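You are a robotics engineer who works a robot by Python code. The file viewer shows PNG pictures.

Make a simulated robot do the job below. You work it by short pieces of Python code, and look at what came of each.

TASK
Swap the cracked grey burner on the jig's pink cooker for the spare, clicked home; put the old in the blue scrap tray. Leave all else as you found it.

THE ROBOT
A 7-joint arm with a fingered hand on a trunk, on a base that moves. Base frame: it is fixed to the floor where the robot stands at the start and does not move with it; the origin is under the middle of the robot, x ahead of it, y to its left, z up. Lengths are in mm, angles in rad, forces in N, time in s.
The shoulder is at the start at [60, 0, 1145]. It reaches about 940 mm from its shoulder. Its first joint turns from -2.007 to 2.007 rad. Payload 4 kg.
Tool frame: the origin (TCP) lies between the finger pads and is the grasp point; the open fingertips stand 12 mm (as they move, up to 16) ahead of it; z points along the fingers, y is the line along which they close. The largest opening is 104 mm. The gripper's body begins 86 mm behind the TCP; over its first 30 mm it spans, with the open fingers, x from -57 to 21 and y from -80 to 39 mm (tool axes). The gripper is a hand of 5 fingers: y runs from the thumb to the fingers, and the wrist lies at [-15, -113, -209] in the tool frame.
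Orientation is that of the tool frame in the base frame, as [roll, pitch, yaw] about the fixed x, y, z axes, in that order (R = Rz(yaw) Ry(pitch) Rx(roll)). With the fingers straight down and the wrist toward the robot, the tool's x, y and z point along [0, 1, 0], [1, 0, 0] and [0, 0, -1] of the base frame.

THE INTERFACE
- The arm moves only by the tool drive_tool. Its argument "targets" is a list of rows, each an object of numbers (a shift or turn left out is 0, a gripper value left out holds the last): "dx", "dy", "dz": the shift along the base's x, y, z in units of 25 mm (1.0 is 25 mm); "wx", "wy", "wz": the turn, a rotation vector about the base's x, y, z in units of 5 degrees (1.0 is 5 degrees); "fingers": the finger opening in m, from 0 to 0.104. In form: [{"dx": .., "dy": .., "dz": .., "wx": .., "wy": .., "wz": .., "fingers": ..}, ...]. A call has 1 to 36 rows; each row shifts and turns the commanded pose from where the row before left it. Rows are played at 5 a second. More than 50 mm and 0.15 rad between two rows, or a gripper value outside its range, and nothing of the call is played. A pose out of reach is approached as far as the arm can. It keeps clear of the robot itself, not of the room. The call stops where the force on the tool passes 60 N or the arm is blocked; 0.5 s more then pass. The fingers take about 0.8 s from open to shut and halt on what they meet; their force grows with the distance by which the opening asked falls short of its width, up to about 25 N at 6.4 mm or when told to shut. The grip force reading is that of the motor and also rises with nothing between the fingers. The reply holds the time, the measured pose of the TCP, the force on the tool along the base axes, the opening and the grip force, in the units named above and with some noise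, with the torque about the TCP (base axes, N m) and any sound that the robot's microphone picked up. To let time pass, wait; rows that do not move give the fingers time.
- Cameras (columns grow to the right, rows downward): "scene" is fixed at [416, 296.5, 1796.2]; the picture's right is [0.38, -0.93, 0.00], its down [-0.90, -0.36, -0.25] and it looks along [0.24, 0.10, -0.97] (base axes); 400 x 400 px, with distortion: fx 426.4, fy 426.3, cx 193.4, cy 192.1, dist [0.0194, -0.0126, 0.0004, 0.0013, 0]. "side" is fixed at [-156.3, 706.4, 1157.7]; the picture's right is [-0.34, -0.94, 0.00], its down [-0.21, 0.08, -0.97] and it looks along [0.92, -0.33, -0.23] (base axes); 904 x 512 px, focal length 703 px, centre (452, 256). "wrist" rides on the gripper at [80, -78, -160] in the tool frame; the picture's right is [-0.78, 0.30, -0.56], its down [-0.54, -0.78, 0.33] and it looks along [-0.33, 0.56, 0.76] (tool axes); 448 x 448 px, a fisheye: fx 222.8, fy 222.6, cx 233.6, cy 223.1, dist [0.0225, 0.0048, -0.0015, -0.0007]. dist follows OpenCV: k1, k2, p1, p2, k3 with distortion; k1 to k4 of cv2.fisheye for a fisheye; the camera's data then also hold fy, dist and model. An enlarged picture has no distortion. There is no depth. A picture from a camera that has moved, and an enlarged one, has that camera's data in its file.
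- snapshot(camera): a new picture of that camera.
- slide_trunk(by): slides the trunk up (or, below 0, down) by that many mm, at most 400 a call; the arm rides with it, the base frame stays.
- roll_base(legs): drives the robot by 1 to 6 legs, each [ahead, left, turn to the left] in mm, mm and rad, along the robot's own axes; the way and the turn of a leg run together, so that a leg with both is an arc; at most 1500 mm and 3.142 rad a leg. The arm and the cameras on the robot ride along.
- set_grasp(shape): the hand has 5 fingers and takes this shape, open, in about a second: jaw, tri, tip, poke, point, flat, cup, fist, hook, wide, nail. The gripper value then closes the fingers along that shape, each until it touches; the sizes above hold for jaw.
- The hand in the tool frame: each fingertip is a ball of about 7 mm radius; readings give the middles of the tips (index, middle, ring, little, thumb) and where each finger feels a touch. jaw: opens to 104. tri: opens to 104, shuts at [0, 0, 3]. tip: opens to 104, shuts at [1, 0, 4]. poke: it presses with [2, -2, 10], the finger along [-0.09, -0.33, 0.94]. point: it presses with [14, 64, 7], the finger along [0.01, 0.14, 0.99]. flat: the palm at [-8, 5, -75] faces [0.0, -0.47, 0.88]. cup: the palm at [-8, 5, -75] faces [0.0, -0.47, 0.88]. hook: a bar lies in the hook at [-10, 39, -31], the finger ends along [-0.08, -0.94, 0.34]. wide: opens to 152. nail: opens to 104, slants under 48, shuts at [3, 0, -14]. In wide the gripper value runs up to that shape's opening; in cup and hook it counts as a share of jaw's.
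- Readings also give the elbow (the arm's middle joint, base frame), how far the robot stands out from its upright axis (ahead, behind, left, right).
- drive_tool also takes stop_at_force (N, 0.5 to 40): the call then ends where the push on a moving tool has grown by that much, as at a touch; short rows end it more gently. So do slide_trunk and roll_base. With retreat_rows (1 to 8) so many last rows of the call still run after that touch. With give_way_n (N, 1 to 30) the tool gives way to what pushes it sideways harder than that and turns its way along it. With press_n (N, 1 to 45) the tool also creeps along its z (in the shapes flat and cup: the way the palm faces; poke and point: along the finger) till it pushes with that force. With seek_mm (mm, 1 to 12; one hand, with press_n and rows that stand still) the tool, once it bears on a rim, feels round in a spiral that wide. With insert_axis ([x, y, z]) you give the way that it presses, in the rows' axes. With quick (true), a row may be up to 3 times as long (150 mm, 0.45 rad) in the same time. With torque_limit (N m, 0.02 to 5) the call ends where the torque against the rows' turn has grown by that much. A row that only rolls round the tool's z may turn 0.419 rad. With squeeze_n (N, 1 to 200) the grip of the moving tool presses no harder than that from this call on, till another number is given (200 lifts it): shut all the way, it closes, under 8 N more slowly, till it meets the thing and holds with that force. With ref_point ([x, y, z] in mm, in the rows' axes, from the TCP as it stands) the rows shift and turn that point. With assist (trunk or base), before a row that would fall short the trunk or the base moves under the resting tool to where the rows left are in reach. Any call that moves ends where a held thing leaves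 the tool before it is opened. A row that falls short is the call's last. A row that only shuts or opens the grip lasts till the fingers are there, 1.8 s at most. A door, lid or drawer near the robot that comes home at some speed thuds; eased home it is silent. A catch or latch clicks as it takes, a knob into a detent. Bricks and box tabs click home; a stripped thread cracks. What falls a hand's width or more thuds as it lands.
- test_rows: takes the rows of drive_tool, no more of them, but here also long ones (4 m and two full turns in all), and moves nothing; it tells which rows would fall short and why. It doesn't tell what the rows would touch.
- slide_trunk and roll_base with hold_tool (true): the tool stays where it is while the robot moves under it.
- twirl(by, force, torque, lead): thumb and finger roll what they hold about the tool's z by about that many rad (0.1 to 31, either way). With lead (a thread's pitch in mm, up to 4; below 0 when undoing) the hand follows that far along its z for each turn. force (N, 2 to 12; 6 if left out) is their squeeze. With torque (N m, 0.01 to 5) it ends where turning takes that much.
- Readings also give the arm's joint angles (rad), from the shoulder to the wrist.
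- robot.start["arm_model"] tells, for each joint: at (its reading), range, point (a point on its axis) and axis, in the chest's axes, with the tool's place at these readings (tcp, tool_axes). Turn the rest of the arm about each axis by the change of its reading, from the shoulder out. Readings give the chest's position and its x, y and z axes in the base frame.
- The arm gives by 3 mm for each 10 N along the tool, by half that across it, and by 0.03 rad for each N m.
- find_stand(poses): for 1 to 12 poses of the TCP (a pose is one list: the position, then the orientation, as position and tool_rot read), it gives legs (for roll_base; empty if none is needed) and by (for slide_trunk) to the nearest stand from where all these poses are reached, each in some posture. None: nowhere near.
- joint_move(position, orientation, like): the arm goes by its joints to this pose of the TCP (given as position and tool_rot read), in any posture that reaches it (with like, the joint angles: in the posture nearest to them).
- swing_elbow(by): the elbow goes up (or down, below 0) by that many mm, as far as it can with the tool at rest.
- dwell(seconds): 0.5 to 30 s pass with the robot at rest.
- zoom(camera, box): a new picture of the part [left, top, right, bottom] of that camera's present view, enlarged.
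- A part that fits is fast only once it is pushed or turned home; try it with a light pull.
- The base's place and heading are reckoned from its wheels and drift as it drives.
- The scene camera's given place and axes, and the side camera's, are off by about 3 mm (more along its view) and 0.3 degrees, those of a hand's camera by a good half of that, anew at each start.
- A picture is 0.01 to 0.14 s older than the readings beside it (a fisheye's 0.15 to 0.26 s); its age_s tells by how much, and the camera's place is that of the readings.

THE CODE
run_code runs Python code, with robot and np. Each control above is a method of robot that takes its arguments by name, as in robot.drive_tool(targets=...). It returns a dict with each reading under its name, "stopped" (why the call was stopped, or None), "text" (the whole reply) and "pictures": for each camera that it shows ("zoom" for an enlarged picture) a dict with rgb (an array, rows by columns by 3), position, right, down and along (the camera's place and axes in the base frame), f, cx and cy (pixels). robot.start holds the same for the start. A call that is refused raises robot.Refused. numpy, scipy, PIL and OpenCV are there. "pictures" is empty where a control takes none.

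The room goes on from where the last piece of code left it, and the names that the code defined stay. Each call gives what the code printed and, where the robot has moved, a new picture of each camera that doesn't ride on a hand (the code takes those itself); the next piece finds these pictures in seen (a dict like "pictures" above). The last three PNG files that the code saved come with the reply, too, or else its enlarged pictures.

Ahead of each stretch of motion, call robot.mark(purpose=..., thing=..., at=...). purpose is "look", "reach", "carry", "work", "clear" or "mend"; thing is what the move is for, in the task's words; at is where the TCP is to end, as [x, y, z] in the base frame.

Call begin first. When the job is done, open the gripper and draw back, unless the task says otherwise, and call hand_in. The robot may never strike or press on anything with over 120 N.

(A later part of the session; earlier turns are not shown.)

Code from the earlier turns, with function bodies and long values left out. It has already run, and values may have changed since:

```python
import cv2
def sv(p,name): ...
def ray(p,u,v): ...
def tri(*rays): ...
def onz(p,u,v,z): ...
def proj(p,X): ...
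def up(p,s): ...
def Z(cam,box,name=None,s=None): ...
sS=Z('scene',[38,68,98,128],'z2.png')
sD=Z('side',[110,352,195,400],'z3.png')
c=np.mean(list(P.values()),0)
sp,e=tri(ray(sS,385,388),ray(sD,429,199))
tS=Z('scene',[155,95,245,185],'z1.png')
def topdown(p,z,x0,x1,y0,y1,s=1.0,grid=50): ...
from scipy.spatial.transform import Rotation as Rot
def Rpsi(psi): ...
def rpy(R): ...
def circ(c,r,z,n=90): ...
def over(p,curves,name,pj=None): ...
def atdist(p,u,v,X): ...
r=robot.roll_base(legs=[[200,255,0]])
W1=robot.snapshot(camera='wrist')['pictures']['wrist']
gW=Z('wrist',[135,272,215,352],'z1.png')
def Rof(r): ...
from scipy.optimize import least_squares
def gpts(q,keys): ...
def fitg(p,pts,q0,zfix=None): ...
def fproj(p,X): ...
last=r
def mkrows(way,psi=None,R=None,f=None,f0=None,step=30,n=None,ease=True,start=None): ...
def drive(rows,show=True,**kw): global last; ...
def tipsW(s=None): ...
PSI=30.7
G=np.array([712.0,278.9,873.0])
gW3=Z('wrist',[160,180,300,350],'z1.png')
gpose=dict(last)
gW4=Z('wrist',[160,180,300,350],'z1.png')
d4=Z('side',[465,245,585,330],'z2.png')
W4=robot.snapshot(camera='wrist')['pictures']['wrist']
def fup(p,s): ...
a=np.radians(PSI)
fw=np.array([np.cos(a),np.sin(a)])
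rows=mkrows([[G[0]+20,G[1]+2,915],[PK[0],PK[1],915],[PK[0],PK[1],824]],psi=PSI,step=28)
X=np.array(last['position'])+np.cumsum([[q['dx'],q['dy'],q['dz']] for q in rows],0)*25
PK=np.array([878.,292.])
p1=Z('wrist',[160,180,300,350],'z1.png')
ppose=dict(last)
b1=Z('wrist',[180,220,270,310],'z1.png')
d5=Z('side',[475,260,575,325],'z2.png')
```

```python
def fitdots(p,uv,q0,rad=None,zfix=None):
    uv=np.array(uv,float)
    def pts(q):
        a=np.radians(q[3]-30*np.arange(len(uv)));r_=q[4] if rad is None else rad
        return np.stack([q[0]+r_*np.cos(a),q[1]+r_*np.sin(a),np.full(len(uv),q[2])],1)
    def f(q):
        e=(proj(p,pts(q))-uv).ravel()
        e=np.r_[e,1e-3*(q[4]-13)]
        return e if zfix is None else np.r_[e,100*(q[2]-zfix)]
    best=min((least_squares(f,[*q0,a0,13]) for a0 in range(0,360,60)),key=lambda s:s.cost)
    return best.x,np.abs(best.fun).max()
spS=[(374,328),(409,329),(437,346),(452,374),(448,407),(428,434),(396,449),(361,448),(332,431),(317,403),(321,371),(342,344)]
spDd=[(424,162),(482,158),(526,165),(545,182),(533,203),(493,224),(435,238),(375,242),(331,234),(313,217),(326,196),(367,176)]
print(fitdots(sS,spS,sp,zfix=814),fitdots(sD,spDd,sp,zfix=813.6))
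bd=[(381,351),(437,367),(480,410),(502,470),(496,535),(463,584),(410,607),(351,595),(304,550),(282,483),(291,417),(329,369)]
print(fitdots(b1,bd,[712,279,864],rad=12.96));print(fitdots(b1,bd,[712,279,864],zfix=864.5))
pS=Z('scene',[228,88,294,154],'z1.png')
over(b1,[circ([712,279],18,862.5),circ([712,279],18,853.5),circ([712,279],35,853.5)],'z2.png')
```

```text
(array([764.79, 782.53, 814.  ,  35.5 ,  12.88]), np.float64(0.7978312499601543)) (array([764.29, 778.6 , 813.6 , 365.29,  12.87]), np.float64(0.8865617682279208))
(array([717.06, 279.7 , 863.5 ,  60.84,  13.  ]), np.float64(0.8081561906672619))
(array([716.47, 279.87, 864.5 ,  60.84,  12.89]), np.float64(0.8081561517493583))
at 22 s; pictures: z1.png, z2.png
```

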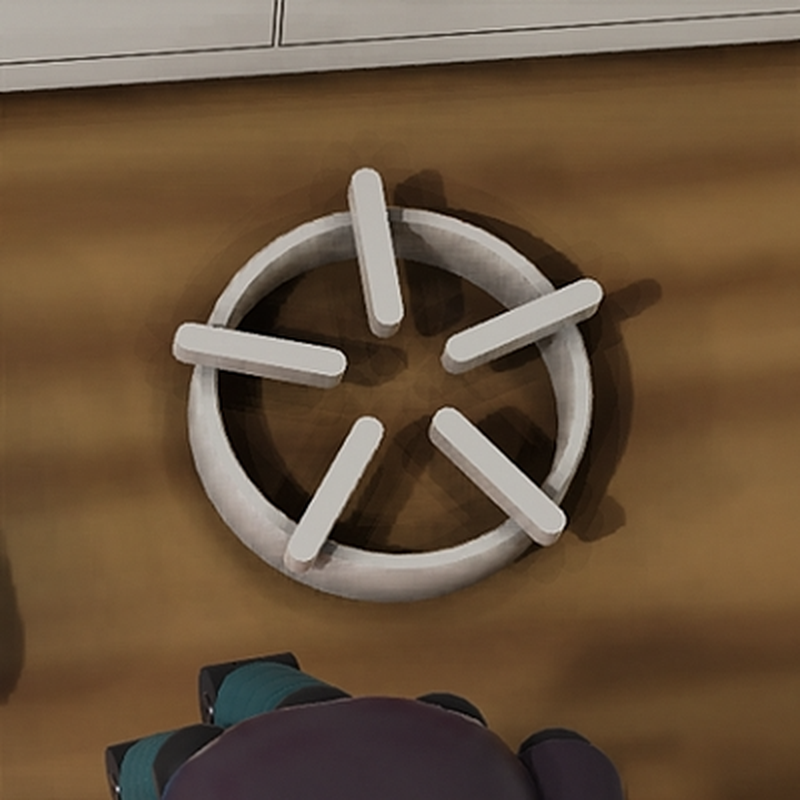

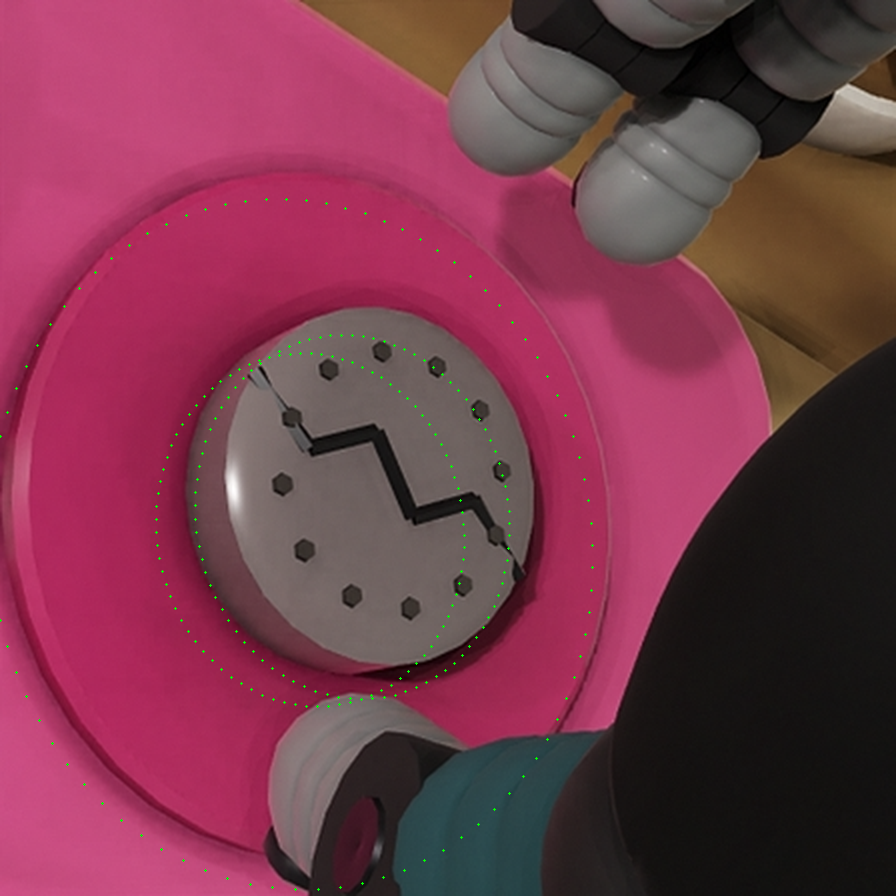

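```python
def finddots(p,dark=True,thr=None,amin=60,amax=900,roi=None):
    im=p['rgb'].astype(int)
    if dark: m=(im.max(2)<(thr or 75))
    else: m=(im[...,1]>(thr or 110))&(im[...,0]>110)&(im[...,2]<70)&(im[...,1]>0.7*im[...,0])
    n,lab,st,ce=cv2.connectedComponentsWithStats(m.astype(np.uint8))
    return [ce[i] for i in range(1,n) if amin<st[i,4]<amax and 0.55<st[i,2]/st[i,3]<1.8 and st[i,4]>0.55*st[i,2]*st[i,3]]
rz=robot.zoom(camera='wrist',box=[180,220,270,310]);print(rz.keys());print(rz['text'])
b2=up(rz['pictures']['zoom'],2);sv(b2,'z1.png')
print(b1['position'],b2['position'],b1['age_s'],b2['age_s'])
print(np.array(finddots(b1)),np.array(finddots(b2)))
```

```text
dict_keys(['stopped', 'text', '4.65 times; it has an f, cx and cy of its own', 'pictures'])
4.65 times; it has an f, cx and cy of its own
[ 608.2  312.1 1047.5] [ 608.2  312.1 1047.5] 0.219 0.219
[[381.39 351.48]
 [436.3  366.51]
 [328.26 369.41]
 [479.47 410.07]
 [500.93 470.94]
 [281.94 484.17]
 [303.9  550.03]
 [461.96 584.95]
 [351.29 595.59]
 [409.66 608.02]] [[381.46 351.54]
 [436.27 366.44]
 [328.33 369.44]
 [479.48 410.07]
 [500.99 470.89]
 [282.03 484.1 ]
 [303.96 550.04]
 [462.08 584.98]
 [351.21 595.6 ]
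 [409.64 608.12]]
at 22 s; pictures: z1.png
```

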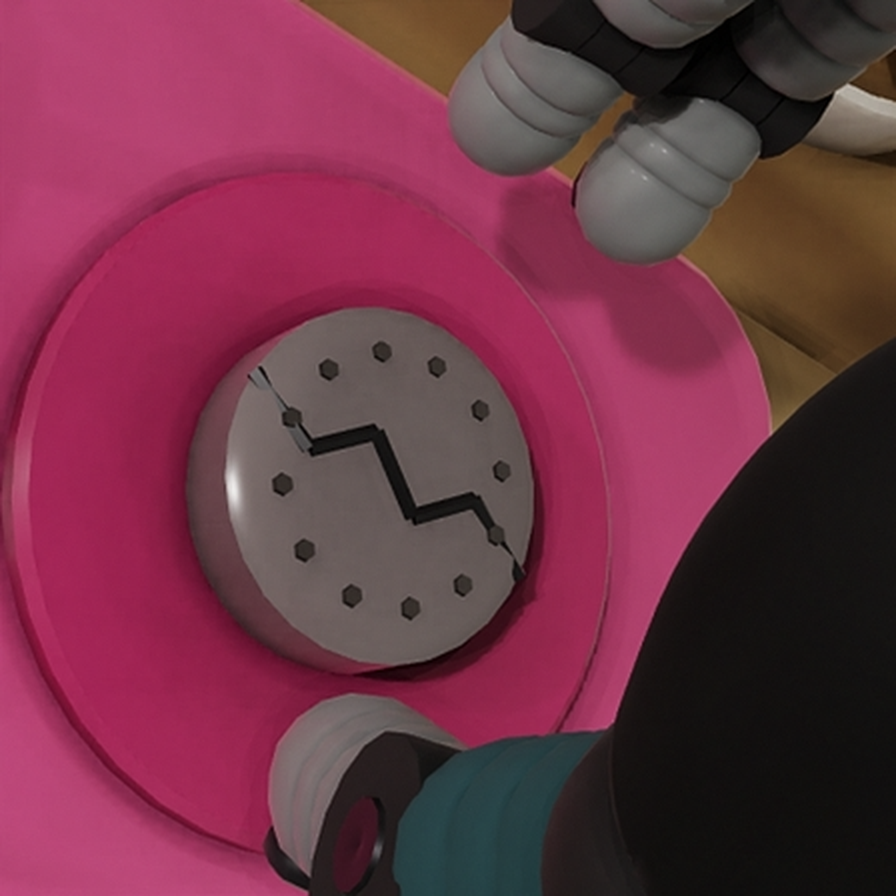

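```python
np.set_printoptions(precision=3,suppress=True)
print('burner in side view before/after', atdist(d4,422,375,c), atdist(d5,412,372,c))
T=tipsW();print(proj(d5,T[[0,1,4]]))
g4=[(367,370),(394,377),(417,399)]
dots4=[(367,370),(394,377),(417,399),None,(421,460),(405,483),(379,495),(351,488),None,(317,434),(323,402),(341,379)]
def fitdots2(p,uv,q0,rad=12.88,zfix=None):
    idx=np.array([i for i,u in enumerate(uv) if u is not None]);uv=np.array([u for u in uv if u is not None],float)
    def pts(q):
        a=np.radians(q[3]-30*idx);return np.stack([q[0]+rad*np.cos(a),q[1]+rad*np.sin(a),np.full(len(uv),q[2])],1)
    def f(q):
        e=(proj(p,pts(q))-uv).ravel()
        return e if zfix is None else np.r_[e,100*(q[2]-zfix)]
    best=min((least_squares(f,[*q0,a0]) for a0 in range(0,360,60)),key=lambda s:s.cost)
    return best.x,np.abs(best.fun).max()
print(fitdots2(gW4,dots4,[712,279,864]),fitdots2(gW4,dots4,[712,279,864],zfix=864.5))
print(fitdots2(b1,bd,[712,279,864]))
for p,s in ((gW3,gpose),(b1,last)):
    Rm=Rof(s);print(Rm.T@(p['position']-s['position']),Rm.T@p['along'],Rm.T@p['right'])
pw3=dict(Ai=(490,332),Eo=(312,206),Ei=(419,334),Do=(260,504),Di=(411,424),Ci=(481,470),Bi=(531,409))
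print(fitg(gW3,pw3,[712,278,875,31]),fitg(gW3,pw3,[712,278,875,31],873))
# forward kinematics from the joint readings
am=robot.start['arm_model']
def fk(s):
    q=np.array(s['joint angles'])-np.array(am['at']);Rm=np.eye(3);t=np.zeros(3)
    for dq,pt,ax in zip(q,am['point'],am['axis']):
        Rj=Rot.from_rotvec(np.array(ax)/np.linalg.norm(ax)*dq).as_matrix();pt=np.array(pt)
        t=t+Rm@(pt-Rj@pt);Rm=Rm@Rj
    return np.array(s['chest position'])+np.array(s['chest axes']).T@(Rm@np.array(am['tcp'])+t)
for s in (r,gpose,ppose,last): print(s['position'],fk(s),s['chest position'],s['robot x, y, heading'],s['chest axes'][0])
```

```text
burner in side view before/after [717.002 283.159 858.933] [717.063 283.284 858.963]
[[242.568 229.172]
 [302.437 211.029]
 [589.468 285.589]]
(array([713.667, 280.269, 865.421,  60.402]), np.float64(1.793858935759772)) (array([714.19 , 280.127, 864.5  ,  60.4  ]), np.float64(2.0100730068716643))
(array([716.389, 279.896, 864.634,  60.842]), np.float64(0.8081561808161268))
[  80.144  -77.499 -159.926] [-0.334  0.555  0.762] [-0.775  0.298 -0.557]
[  78.247  -75.871 -160.828] [-0.333  0.556  0.762] [-0.777  0.296 -0.556]
(array([710.763, 279.844, 874.521,  28.175]), np.float64(3.0201776036533374)) (array([711.704, 279.634, 873.001,  28.191]), np.float64(4.251740581339163))
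[750.5, 303.2, 1027.9] [ 748.564  301.557 1027.829] [200.1, 253.9, 1144.3] [202.0, 256.7, -0.011] [1.0, -0.0087, -0.0008]
[711.7, 278.9, 866.1] [711.025 278.424 867.614] [201.4, 255.3, 1145.6] [202.2, 256.9, -0.011] [1.0, -0.0087, -0.0015]
[878.1, 291.8, 816.7] [877.902 288.586 815.791] [202.2, 253.8, 1143.6] [202.2, 256.9, -0.011] [1.0, -0.0086, -0.002]
[712.9, 283.3, 886.4] [712.297 283.406 887.018] [202.6, 256.0, 1144.3] [202.2, 256.9, -0.011] [1.0, -0.0087, -0.0015]
at 22 s; pictures: none, as the robot has not moved
```

```python
CAMT=np.array([80.,-78.,-160.])
_ax=[[Rof(s).T@p[k] for k in('right','down','along')] for p,s in ((gW3,gpose),(b1,last),(gW,r),(p1,ppose))]
_M=np.mean(_ax,0);_u,_s,_v=np.linalg.svd(_M);CAMR=_u@_v;print(CAMR)
def rel(p):
    """wrist picture with its camera placed relative to the TCP (base axes), free of the position noise"""
    M=np.array([p['right'],p['down'],p['along']]);Rt=M.T@CAMR
    q=dict(p);q['position']=Rt@CAMT;q['R']=Rt;return q
q,e=fitdots2(rel(b1),bd,[0,0,-22]);print('burner rel TCP',q,e)
print('grate rel TCP at grasp',fitg(rel(gW3),pw3,[0,0,8,31]))
def rrows(d,n,f=None,f0=None,ease=True):
    s=dict(position=[0,0,0],tool_rot=last['tool_rot']);return mkrows([d],n=n,f=f,f0=f0,ease=ease,start=s)
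drive(rrows([q[0],q[1],q[2]+6],3,f=47,f0=54))
drive([dict(dz=-.08)]*5,stop_at_force=2.5)
b3=Z('wrist',[190,215,280,305],'z1.png');d6=Z('side',[485,275,565,325],'z2.png')
print(np.array(finddots(b3)))
```

```text
[[-0.776  0.296 -0.557]
 [-0.535 -0.776  0.333]
 [-0.334  0.556  0.761]]
burner rel TCP [  0.986  -3.164 -22.386  60.842] 0.8081562216858629
grate rel TCP at grasp (array([-1.071,  0.714,  8.612, 28.175]), np.float64(3.020177766040888))
clock: 23.3
position: [714.9, 279.4, 871.4]
tool_rot: [-3.138, 0.0, 2.108]
wrist_force: [-0.3, -0.3, 0.0]
wrist_torque: [0.02, 0.01, 0.01]
gripper_width: 46.4
grasp_force: 0.1
fingertips: [[8.7, 30.1, 3.2], [-7.9, 30.6, 4.5], [-25.1, -6.9, -56.1], [-37.0, -8.1, -61.9], [0.7, -31.2, 3.2]]
joint angles: [0.562, 0.817, 0.525, 2.019, -0.737, -0.119, -0.068]
elbow: [475.9, 115.8, 1384.7]
joints allow a turn about the tool's z of: [4.189, -3.316]
stopped: None

clock: 24.9
position: [714.0, 278.6, 866.6]
tool_rot: [-3.14, 0.0, 2.107]
wrist_force: [-0.5, 0.6, 1.4]
wrist_torque: [0.01, 0.01, 0.02]
gripper_width: 46.4
grasp_force: 0.0
fingertips: [[8.7, 30.1, 3.2], [-7.9, 30.6, 4.5], [-25.1, -6.9, -56.1], [-37.0, -8.1, -61.9], [0.7, -31.2, 3.2]]
touch: [[13.2, 32.3, 11.4], -, -, -, -]
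joint angles: [0.552, 0.827, 0.51, 2.018, -0.735, -0.134, -0.073]
elbow: [479.8, 117.9, 1380.6]
joints allow a turn about the tool's z of: [4.189, -3.316]
stopped in row 5: the force on the tool changed by as much as was asked; the commanded pose now lies on the row's line, as far along as the tool got
stopped: stopped in row 5: the force on the tool changed by as much as was asked; the commanded pose now lies on the row's line, as far along as the tool got

[[355.345 329.9  ]
 [298.231 348.094]
 [414.64  347.713]
 [461.919 396.05 ]
 [486.217 462.957]
 [249.485 472.653]
 [274.358 545.496]
 [446.406 587.159]
 [326.598 596.705]
 [389.96  611.412]]
at 25 s; pictures: scene, side, z1.png, z2.png
```

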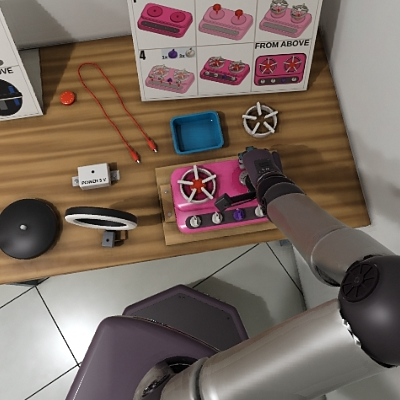

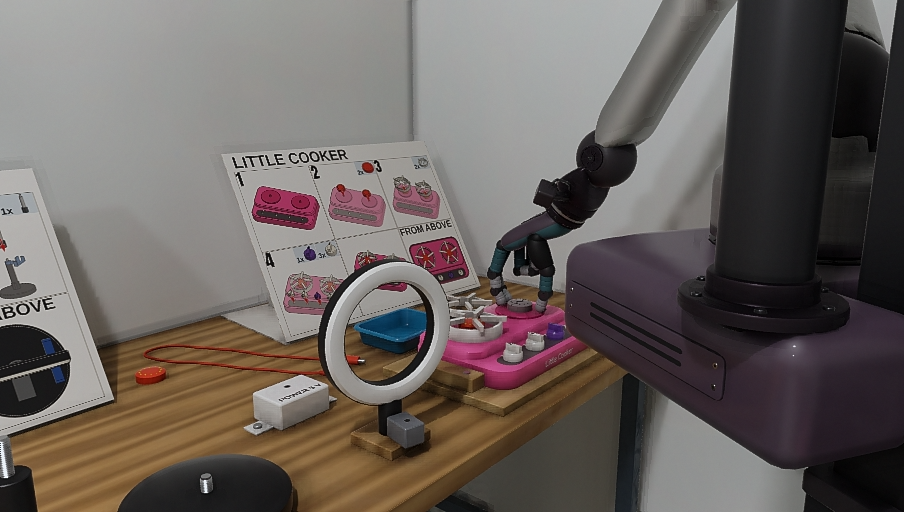

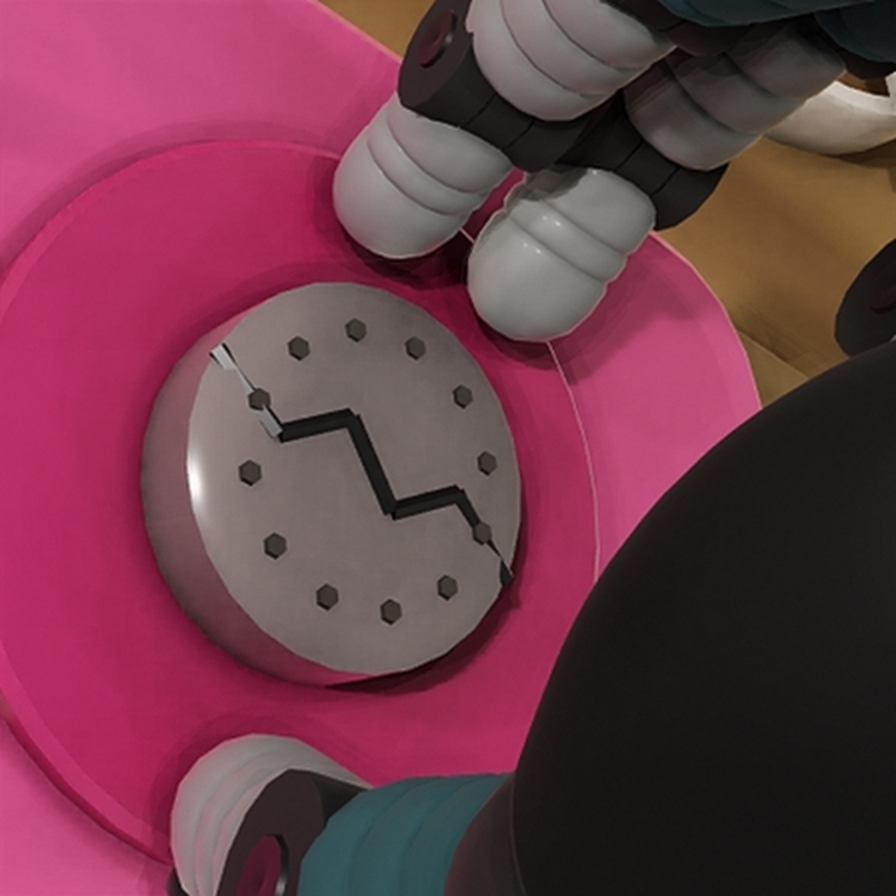

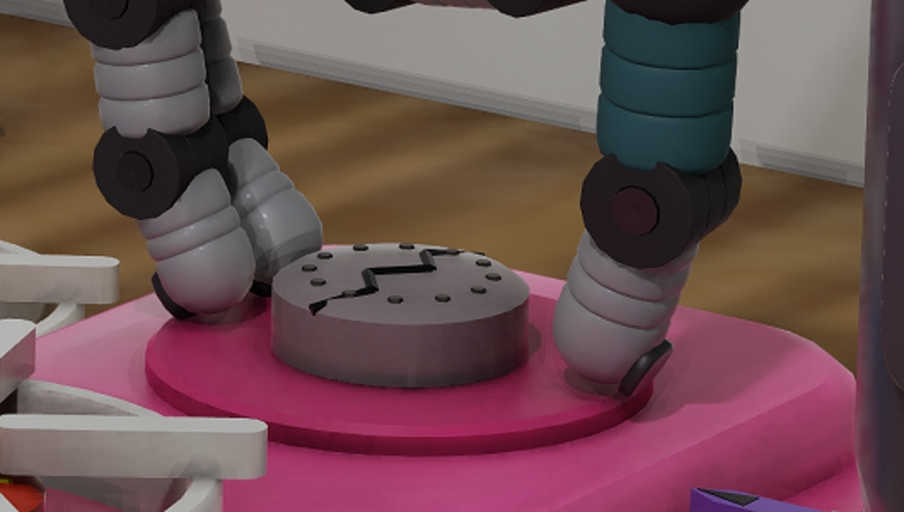

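```python
def autofit(p,uv,q0,zfix=None,rad=12.88):
    uv=np.array(uv,float);z=q0[2]
    X=np.array([onz(p,u,v,z) for u,v in uv])[:,:2]
    A=np.c_[2*X,np.ones(len(X))];s=np.linalg.lstsq(A,(X**2).sum(1),rcond=None)[0];cc=s[:2]
    ang=np.degrees(np.arctan2(*(X-cc).T[::-1]));a0=np.degrees(np.angle(np.exp(1j*np.radians(ang*12)).mean()))/12
    k=np.round((ang-a0)/30)
    def f(q):
        a=np.radians(q[3]+30*k);Pn=np.stack([q[0]+rad*np.cos(a),q[1]+rad*np.sin(a),np.full(len(k),q[2])],1)
        e=(proj(p,Pn)-uv).ravel();return e if zfix is None else np.r_[e,100*(q[2]-zfix)]
    s=least_squares(f,[cc[0],cc[1],z,a0]);return s.x,float(np.abs(s.fun).max())
print('before closing',autofit(rel(b3),finddots(b3),[0,0,-2]),autofit(b3,finddots(b3),[0,0,864]))
drive([dict(fingers=0.036),dict(fingers=0.022),dict(),dict()],squeeze_n=200)
b4=Z('wrist',[190,215,280,305],'z1.png');d7=Z('side',[485,275,565,325],'z2.png')
dd=finddots(b4);print(len(dd),autofit(rel(b4),dd,[0,0,-2]),autofit(b4,dd,[0,0,864]))
```

```text
before closing (array([-1.395,  0.845, -0.482,  0.88 ]), 0.2375130906187337) (array([714.458, 280.22 , 865.676,   0.88 ]), 0.23751222310073672)
clock: 26.7
position: [714.6, 279.3, 865.3]
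tool_rot: [-3.138, 0.0, 2.107]
wrist_force: [-0.4, -0.4, 0.6]
mean force: [-0.44, -0.25, 0.95]
wrist_torque: [0.03, 0.0, -0.01]
gripper_width: 28.4
grasp_force: 25.0
fingertips: [[8.1, 21.3, 4.4], [-8.1, 21.0, 2.7], [-25.2, -6.0, -62.9], [-36.4, -6.7, -67.8], [-0.1, -20.2, 2.6]]
touch: [[6.7, 19.1, 4.6], [-7.2, 17.4, 3.3], -, -, [0.0, -15.7, 2.4]]
joint angles: [0.546, 0.827, 0.504, 2.018, -0.731, -0.136, -0.073]
elbow: [477.7, 119.1, 1383.6]
joints allow a turn about the tool's z of: [4.189, -3.316]
stopped: None

8 (array([-0.92 ,  0.26 , -0.057,  0.941]), 0.5005014625302238) (array([713.398, 280.045, 865.4  ,   0.941]), 0.5005015006800022)
at 27 s; pictures: scene, side, z1.png, z2.png
```

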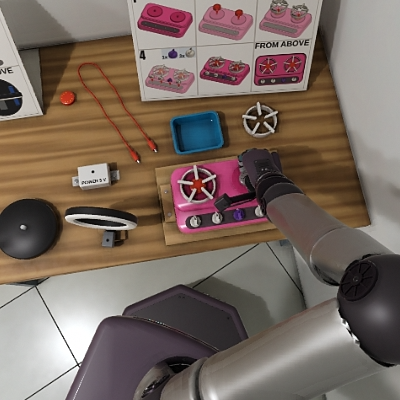

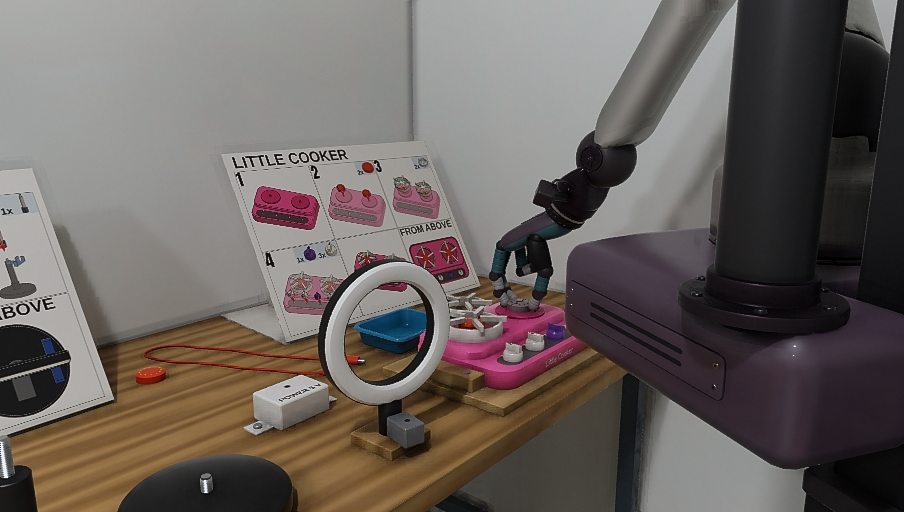

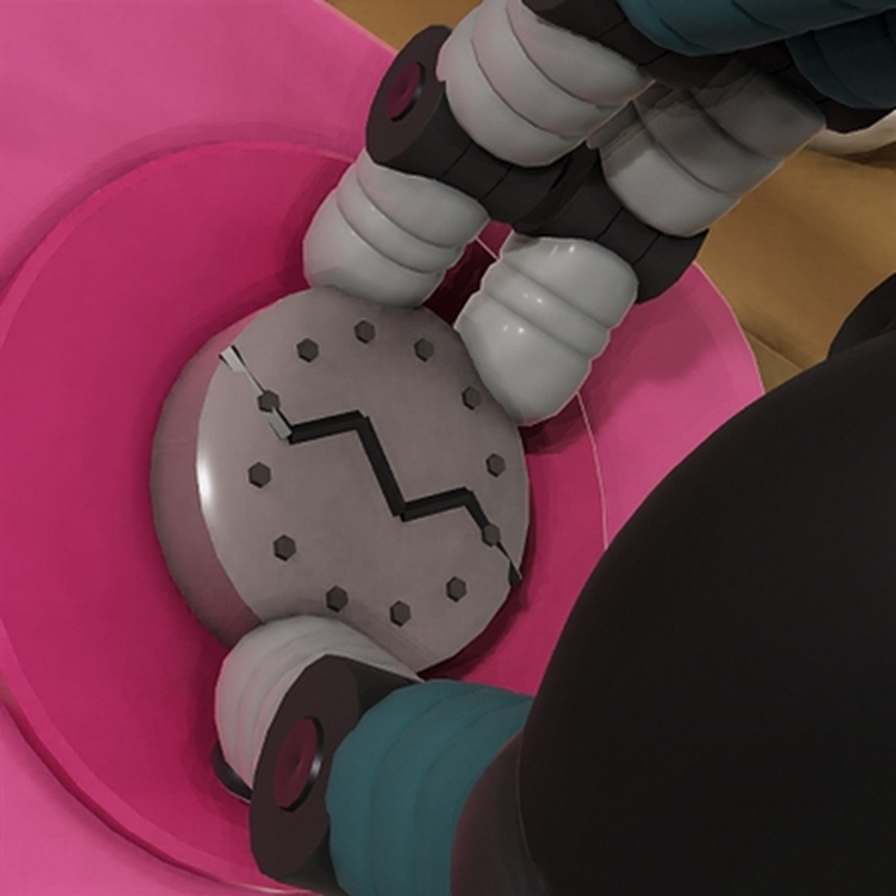

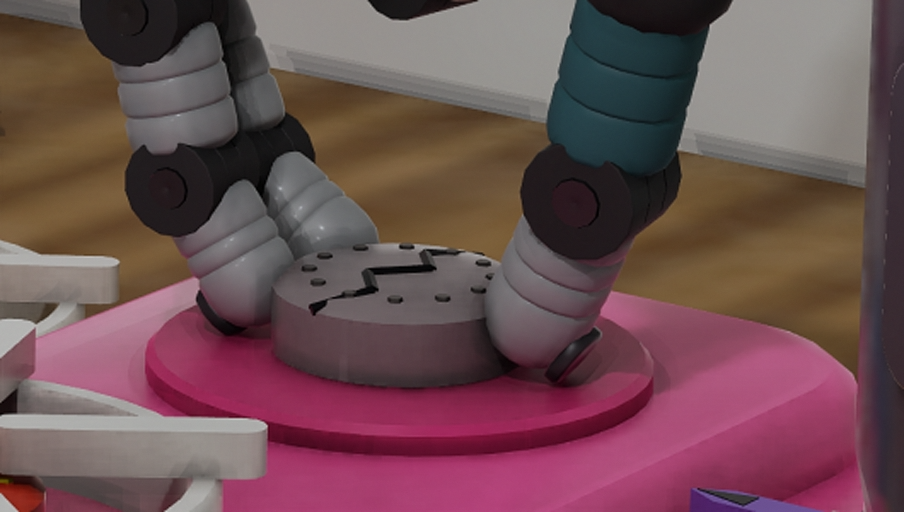

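```python
bpose=dict(last)
robot.mark(purpose='work',thing='cracked grey burner, pulled off its peg',at=[714,280,890])
drive([dict(dz=.06)]*4+[dict(dz=.1)]*3+[dict(dz=.2)]*2,stop_at_force=32)
b5=Z('wrist',[190,215,280,305],'z1.png');d8=Z('side',[485,265,565,325],'z2.png')
dd=finddots(b5);print(len(dd),autofit(rel(b5),dd,[0,0,-2]))
```

```text
clock: 29.0
position: [712.2, 280.4, 890.7]
tool_rot: [-3.138, -0.001, 2.109]
wrist_force: [0.4, -0.5, 0.2]
wrist_torque: [0.02, 0.02, 0.02]
gripper_width: 27.9
grasp_force: 23.3
fingertips: [[9.8, 23.0, 4.1], [-10.2, 21.5, 3.4], [-24.6, -4.2, -65.6], [-37.1, -5.8, -71.2], [-0.1, -20.2, 2.6]]
touch: [[7.2, 19.4, 3.3], [-8.0, 17.3, 2.8], -, -, [-0.4, -15.3, 2.5]]
joint angles: [0.614, 0.78, 0.593, 2.032, -0.747, -0.068, -0.056]
elbow: [457.4, 109.1, 1392.1]
joints allow a turn about the tool's z of: [4.189, -3.316]
heard: pop
stopped: None

9 (array([ 0.023,  0.173, -0.795,  0.064]), 0.7851906476402633)
at 29 s; pictures: scene, side, z1.png, z2.png
```

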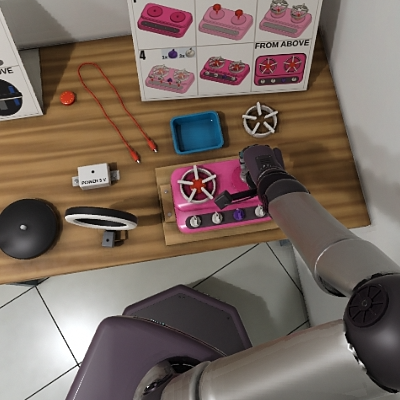

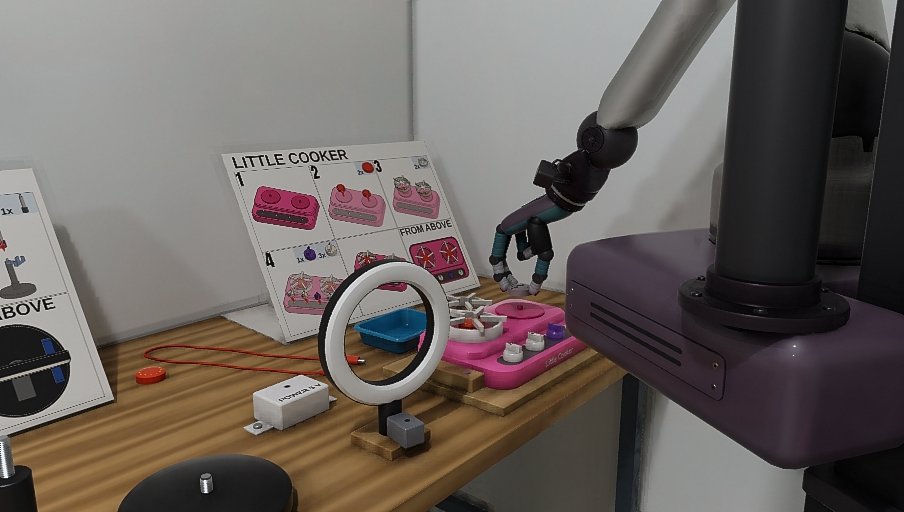

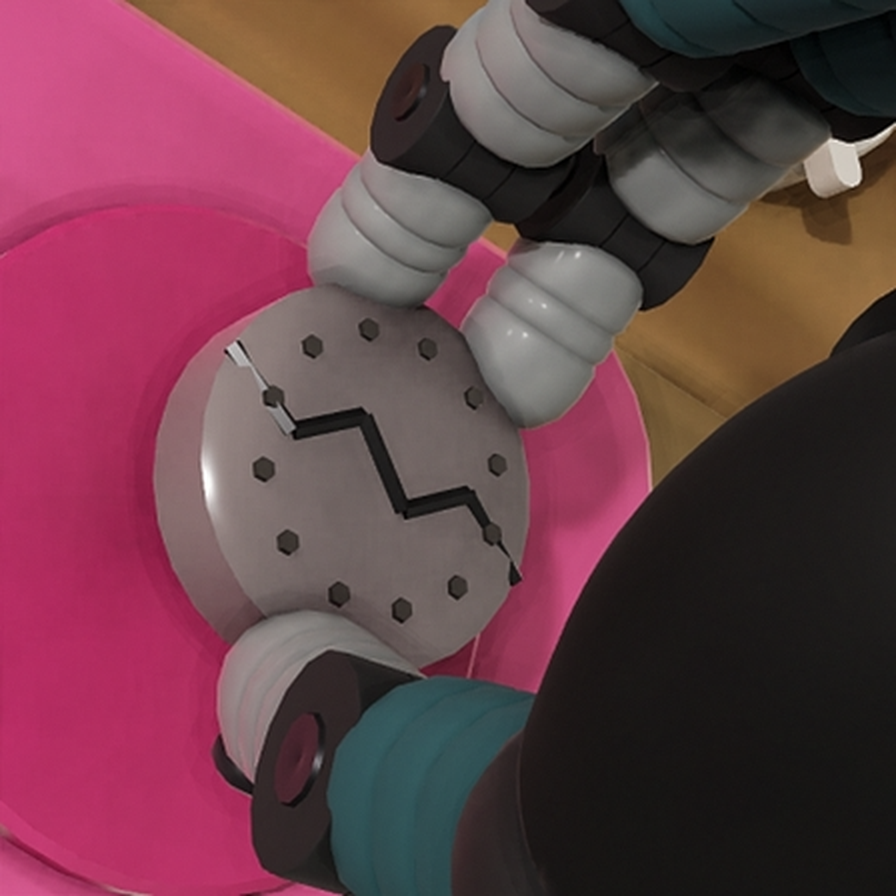

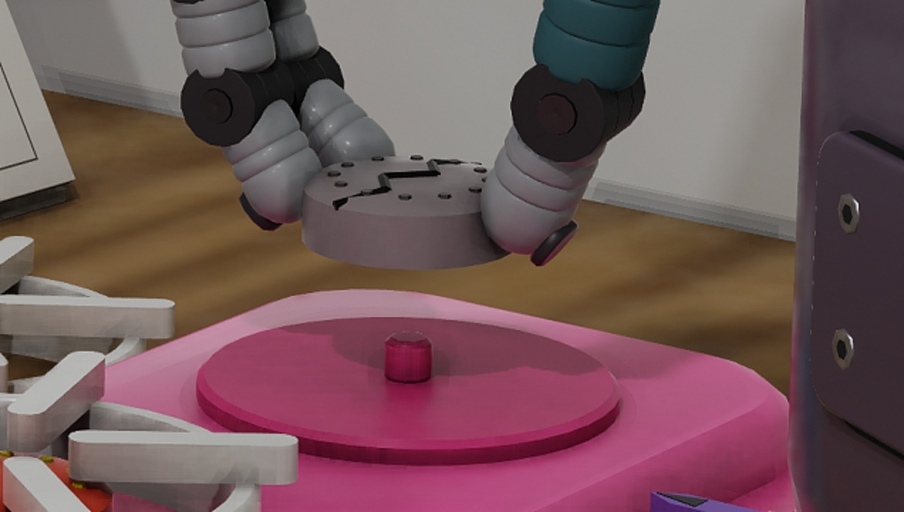

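```python
np.set_printoptions(precision=2,suppress=True)
cs=atdist(d7,400,275,np.array([717.06,283.25,0]));print(cs)
Rt=Rpsi(PSI)
def tplane(p,u,v,x,o0):
    o,d=ray(p,u,v);t=(x-(o-o0)@Rt[:,0])/(d@Rt[:,0]);return Rt.T@(o+t*d-o0)
print('index DIP',tplane(d7,168,188,17,cs),'outer',tplane(d7,125,188,17,cs),'bottom',tplane(d7,168,235,17,cs))
print('thumb IP',tplane(d7,575,202,10,cs),'outer',tplane(d7,628,202,10,cs),'bottom',tplane(d7,578,258,10,cs))
nt=np.array([[.86,.511],[-.511,.86]])
for nm,uv in dict(far=(350,184),near=(390,484),left=(183,365),right=(567,310)).items():
    X=onz(tS,*uv,829);print(nm,X,nt@X[:2])
def fray(p,u,v):
    x=(u-p['cx'])/p['f'];y=(v-p['cy'])/p['fy'];td=np.hypot(x,y);th=td;k=p['dist']
    for _ in range(10): th=td/(1+k[0]*th**2+k[1]*th**4+k[2]*th**6+k[3]*th**8)
    d=p['along']*np.cos(th)+np.sin(th)*(p['right']*x+p['down']*y)/td;return np.array(p['position']),d
def fonz(p,u,v,z):
    o,d=fray(p,u,v);return o+d*(z-o[2])/d[2]
w=fup(W1,2)
for nm,uv in dict(far=(212,398),near=(212,515),left=(138,458),right=(284,458)).items():
    X=fonz(w,*uv,826);print(nm,X,nt@X[:2])
print('spare',fonz(fup(W4,2),192,70,812))
```

```text
[717.15 283.43 866.97]
index DIP [ 17.    27.82 -11.36] outer [ 17.    35.22 -10.01] bottom [17.   27.7  -4.54]
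thumb IP [ 10.   -34.54 -19.19] outer [ 10.   -42.88 -20.71] bottom [ 10.   -35.27 -11.44]
far [832.08 462.44 829.  ] [951.9  -27.49]
near [754.38 419.38 829.  ] [863.07 -24.83]
left [765.22 484.66 829.  ] [905.75  25.78]
right [819.64 393.21 829.  ] [905.82 -80.67]
far [830.19 460.   826.  ] [949.03 -28.63]
near [745.82 406.39 826.  ] [849.07 -31.61]
left [751.72 481.71 826.  ] [892.63  30.15]
right [819.93 378.94 826.  ] [898.78 -93.09]
spare [758.2  770.66 812.  ]
at 29 s; pictures: none, as the robot has not moved
```

```python
TR=np.array([790.5,433.8])
robot.mark(purpose='carry',thing='cracked grey burner into the blue scrap tray',at=[790,434,815])
drive(mkrows([[722,298,906],[TR[0],TR[1],906],[TR[0],TR[1],846]],psi=PSI,step=30))
t1=Z('wrist',[140,170,320,350],'z1.png');d9=Z('side',[340,270,470,364],'z2.png')
t=rel(t1);print(t['position'])
```

```text
clock: 31.6
position: [793.6, 433.6, 843.5]
tool_rot: [-3.141, -0.001, 2.108]
wrist_force: [0.1, 0.2, 0.1]
wrist_torque: [-0.01, 0.01, 0.0]
gripper_width: 27.9
grasp_force: 22.3
fingertips: [[8.3, 23.1, 3.8], [-8.1, 20.6, 2.8], [-24.6, -4.2, -65.6], [-37.1, -5.8, -71.2], [-0.1, -20.2, 2.6]]
touch: [[7.3, 18.4, 3.9], [-7.6, 16.9, 3.1], -, -, [1.4, -15.9, 1.4]]
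joint angles: [-0.066, 0.937, 0.236, 1.695, -0.499, -0.096, 0.115]
elbow: [542.2, 270.4, 1355.5]
joints allow a turn about the tool's z of: [3.316, -2.967]
stopped: None

[-108.04   28.8   159.95]
at 32 s; pictures: scene, side, z1.png, z2.png
```

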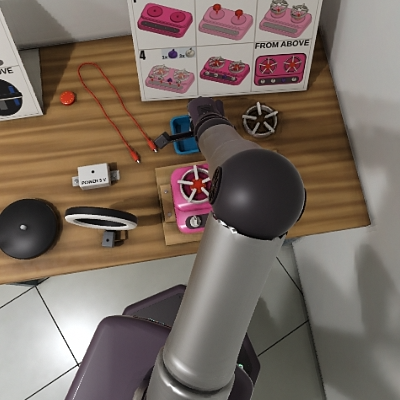

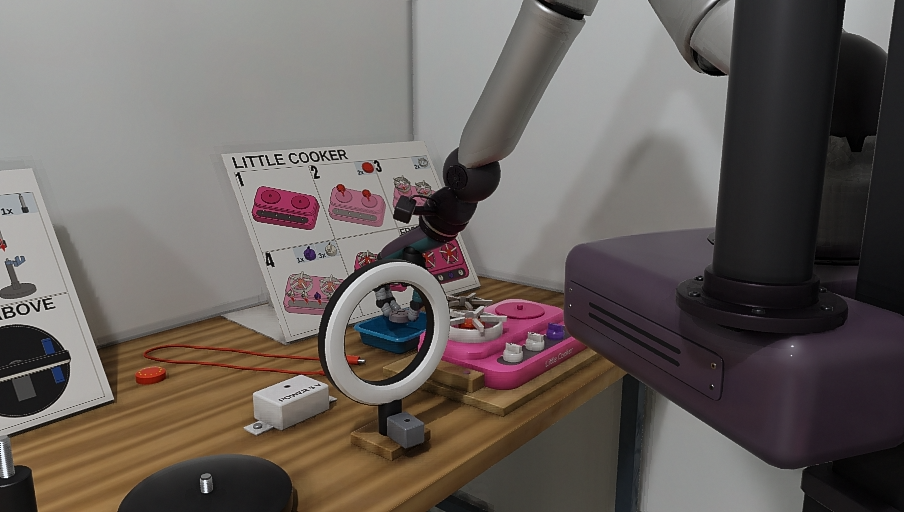

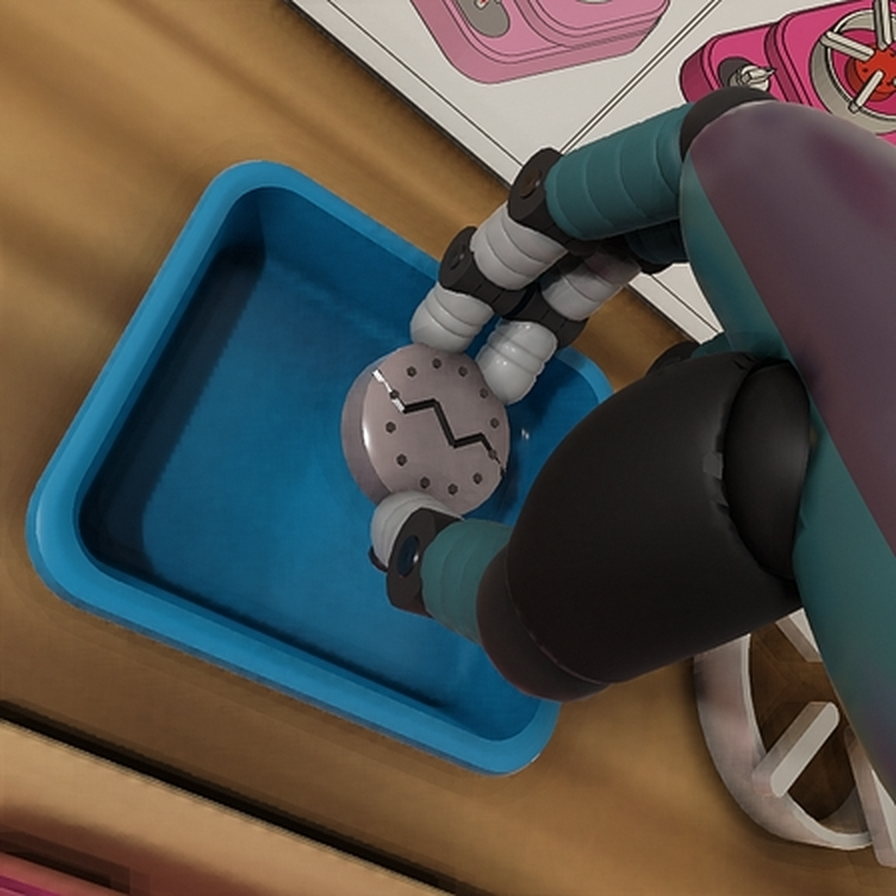

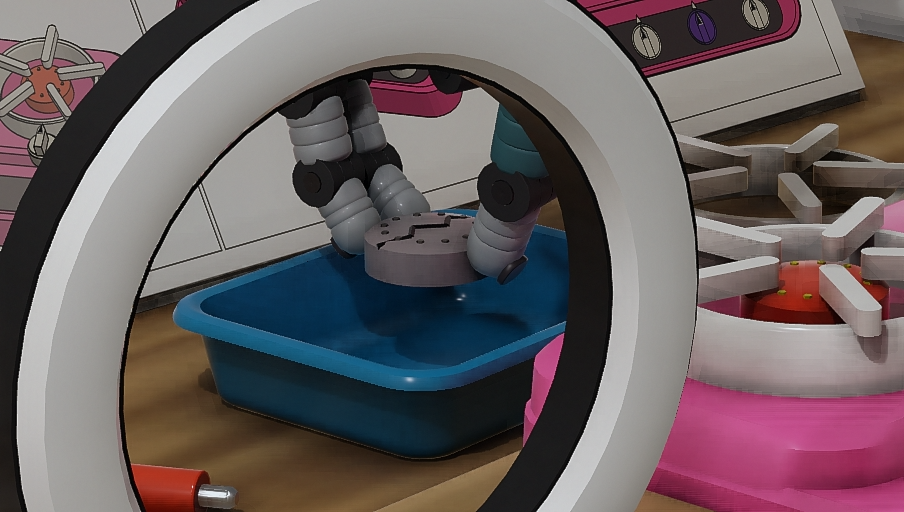

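```python
zr=827-844.5
e={}
for nm,uv in dict(far=(350,228),near=(260,638),left=(140,372)).items():
    X=onz(t,*uv,zr);e[nm]=nt@X[:2];print(nm,e[nm])
dn=(e['far'][0]+e['near'][0])/2+1;dt=e['left'][1]-53
dxy=nt.T@np.array([dn,np.clip(dt,-3,3)]);print(dn,dt,dxy)
assert abs(dn)<8
drive(rrows([dxy[0],dxy[1],-22],4)+[dict(dz=-.1)]*5,stop_at_force=2.5)
t2=Z('wrist',[140,170,320,350],'z1.png');d9=Z('side',[340,270,470,364],'z2.png')
```

```text
far [38.14 31.95]
near [-48.45  13.6 ]
left [-15.33  56.7 ]
-4.154466491057921 3.70078474213949 [-5.11  0.46]
clock: 34.1
position: [789.4, 432.6, 815.6]
tool_rot: [-3.141, -0.001, 2.108]
wrist_force: [-0.8, 1.0, 0.4]
wrist_torque: [-0.03, -0.01, 0.03]
gripper_width: 27.9
grasp_force: 22.8
fingertips: [[8.9, 23.0, 4.3], [-8.1, 20.6, 2.8], [-24.6, -4.2, -65.6], [-37.1, -5.8, -71.2], [1.0, -19.6, 1.8]]
touch: [[7.8, 18.9, 4.2], [-6.3, 17.5, 2.7], -, -, [1.4, -15.2, 1.9]]
joint angles: [-0.106, 0.998, 0.185, 1.688, -0.478, -0.162, 0.108]
elbow: [554.9, 282.3, 1331.1]
joints allow a turn about the tool's z of: [3.316, -3.142]
stopped in row 9: the force on the tool changed by as much as was asked; the commanded pose now lies on the row's line, as far along as the tool got
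stopped: stopped in row 9: the force on the tool changed by as much as was asked; the commanded pose now lies on the row's line, as far along as the tool got
at 34 s; pictures: scene, side, z1.png, z2.png
```

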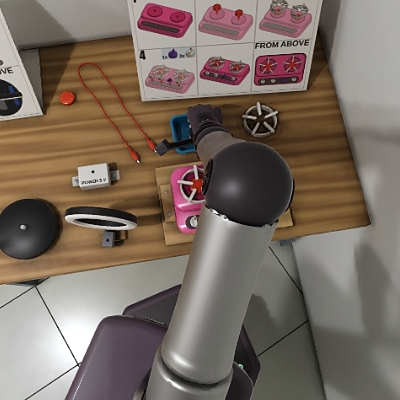

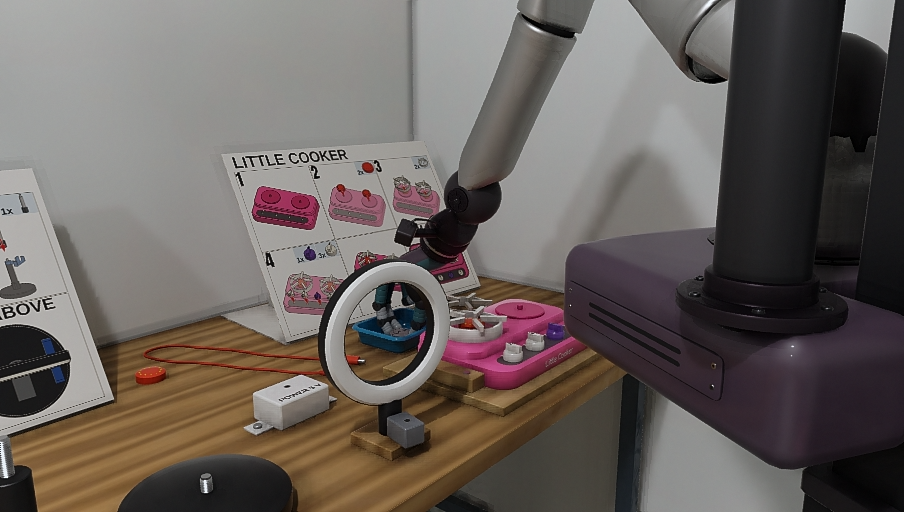

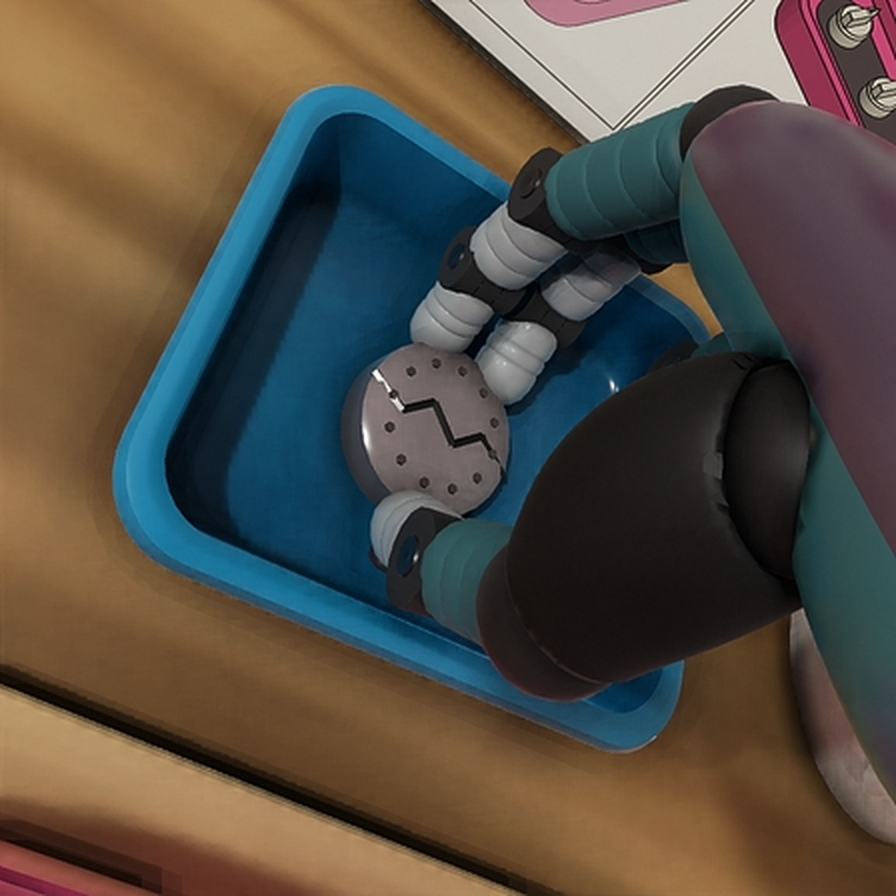

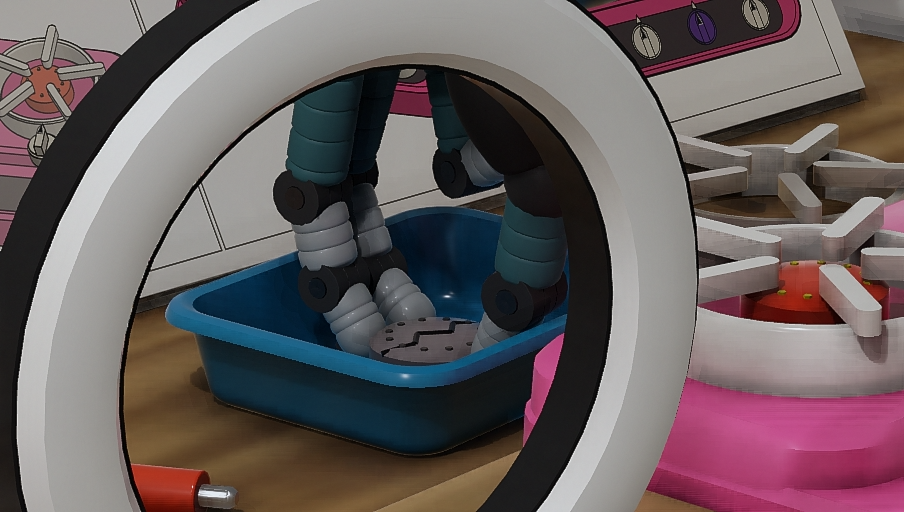

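```python
t=rel(t2);zr=827-815.5
for nm,uv in dict(far=(450,172),near=(300,588),left=(232,275)).items():
    X=onz(t,*uv,zr);print(nm,nt@X[:2])
robot.mark(purpose='clear',thing='cracked grey burner in the tray',at=[789,433,870])
drive([dict(fingers=0.040),dict()]+[dict(dz=.3),dict(dz=.8),dict(dz=1.0)])
t3=Z('wrist',[140,170,320,350],'z1.png')
W5=robot.snapshot(camera='wrist')['pictures']['wrist'];sv(up(W5,2),'z2.png')
cD=Z('side',[0,150,260,450],'z3.png')
```

```text
far [45.05 25.37]
near [-44.03  21.36]
left [-2.57 55.19]
clock: 36.5
position: [787.5, 433.7, 870.3]
tool_rot: [-3.141, -0.001, 2.108]
wrist_force: [-0.1, 0.1, -0.4]
wrist_torque: [-0.01, 0.02, 0.0]
gripper_width: 40.8
grasp_force: 0.0
fingertips: [[9.2, 26.7, 4.0], [-9.2, 26.9, 3.5], [-25.5, -6.7, -54.3], [-36.6, -7.8, -62.1], [1.1, -28.1, 3.1]]
joint angles: [-0.047, 0.873, 0.265, 1.73, -0.496, -0.059, 0.115]
elbow: [529.6, 262.6, 1368.4]
joints allow a turn about the tool's z of: [3.491, -3.142]
stopped: None
at 36 s; pictures: scene, side, z1.png, z2.png, z3.png
```

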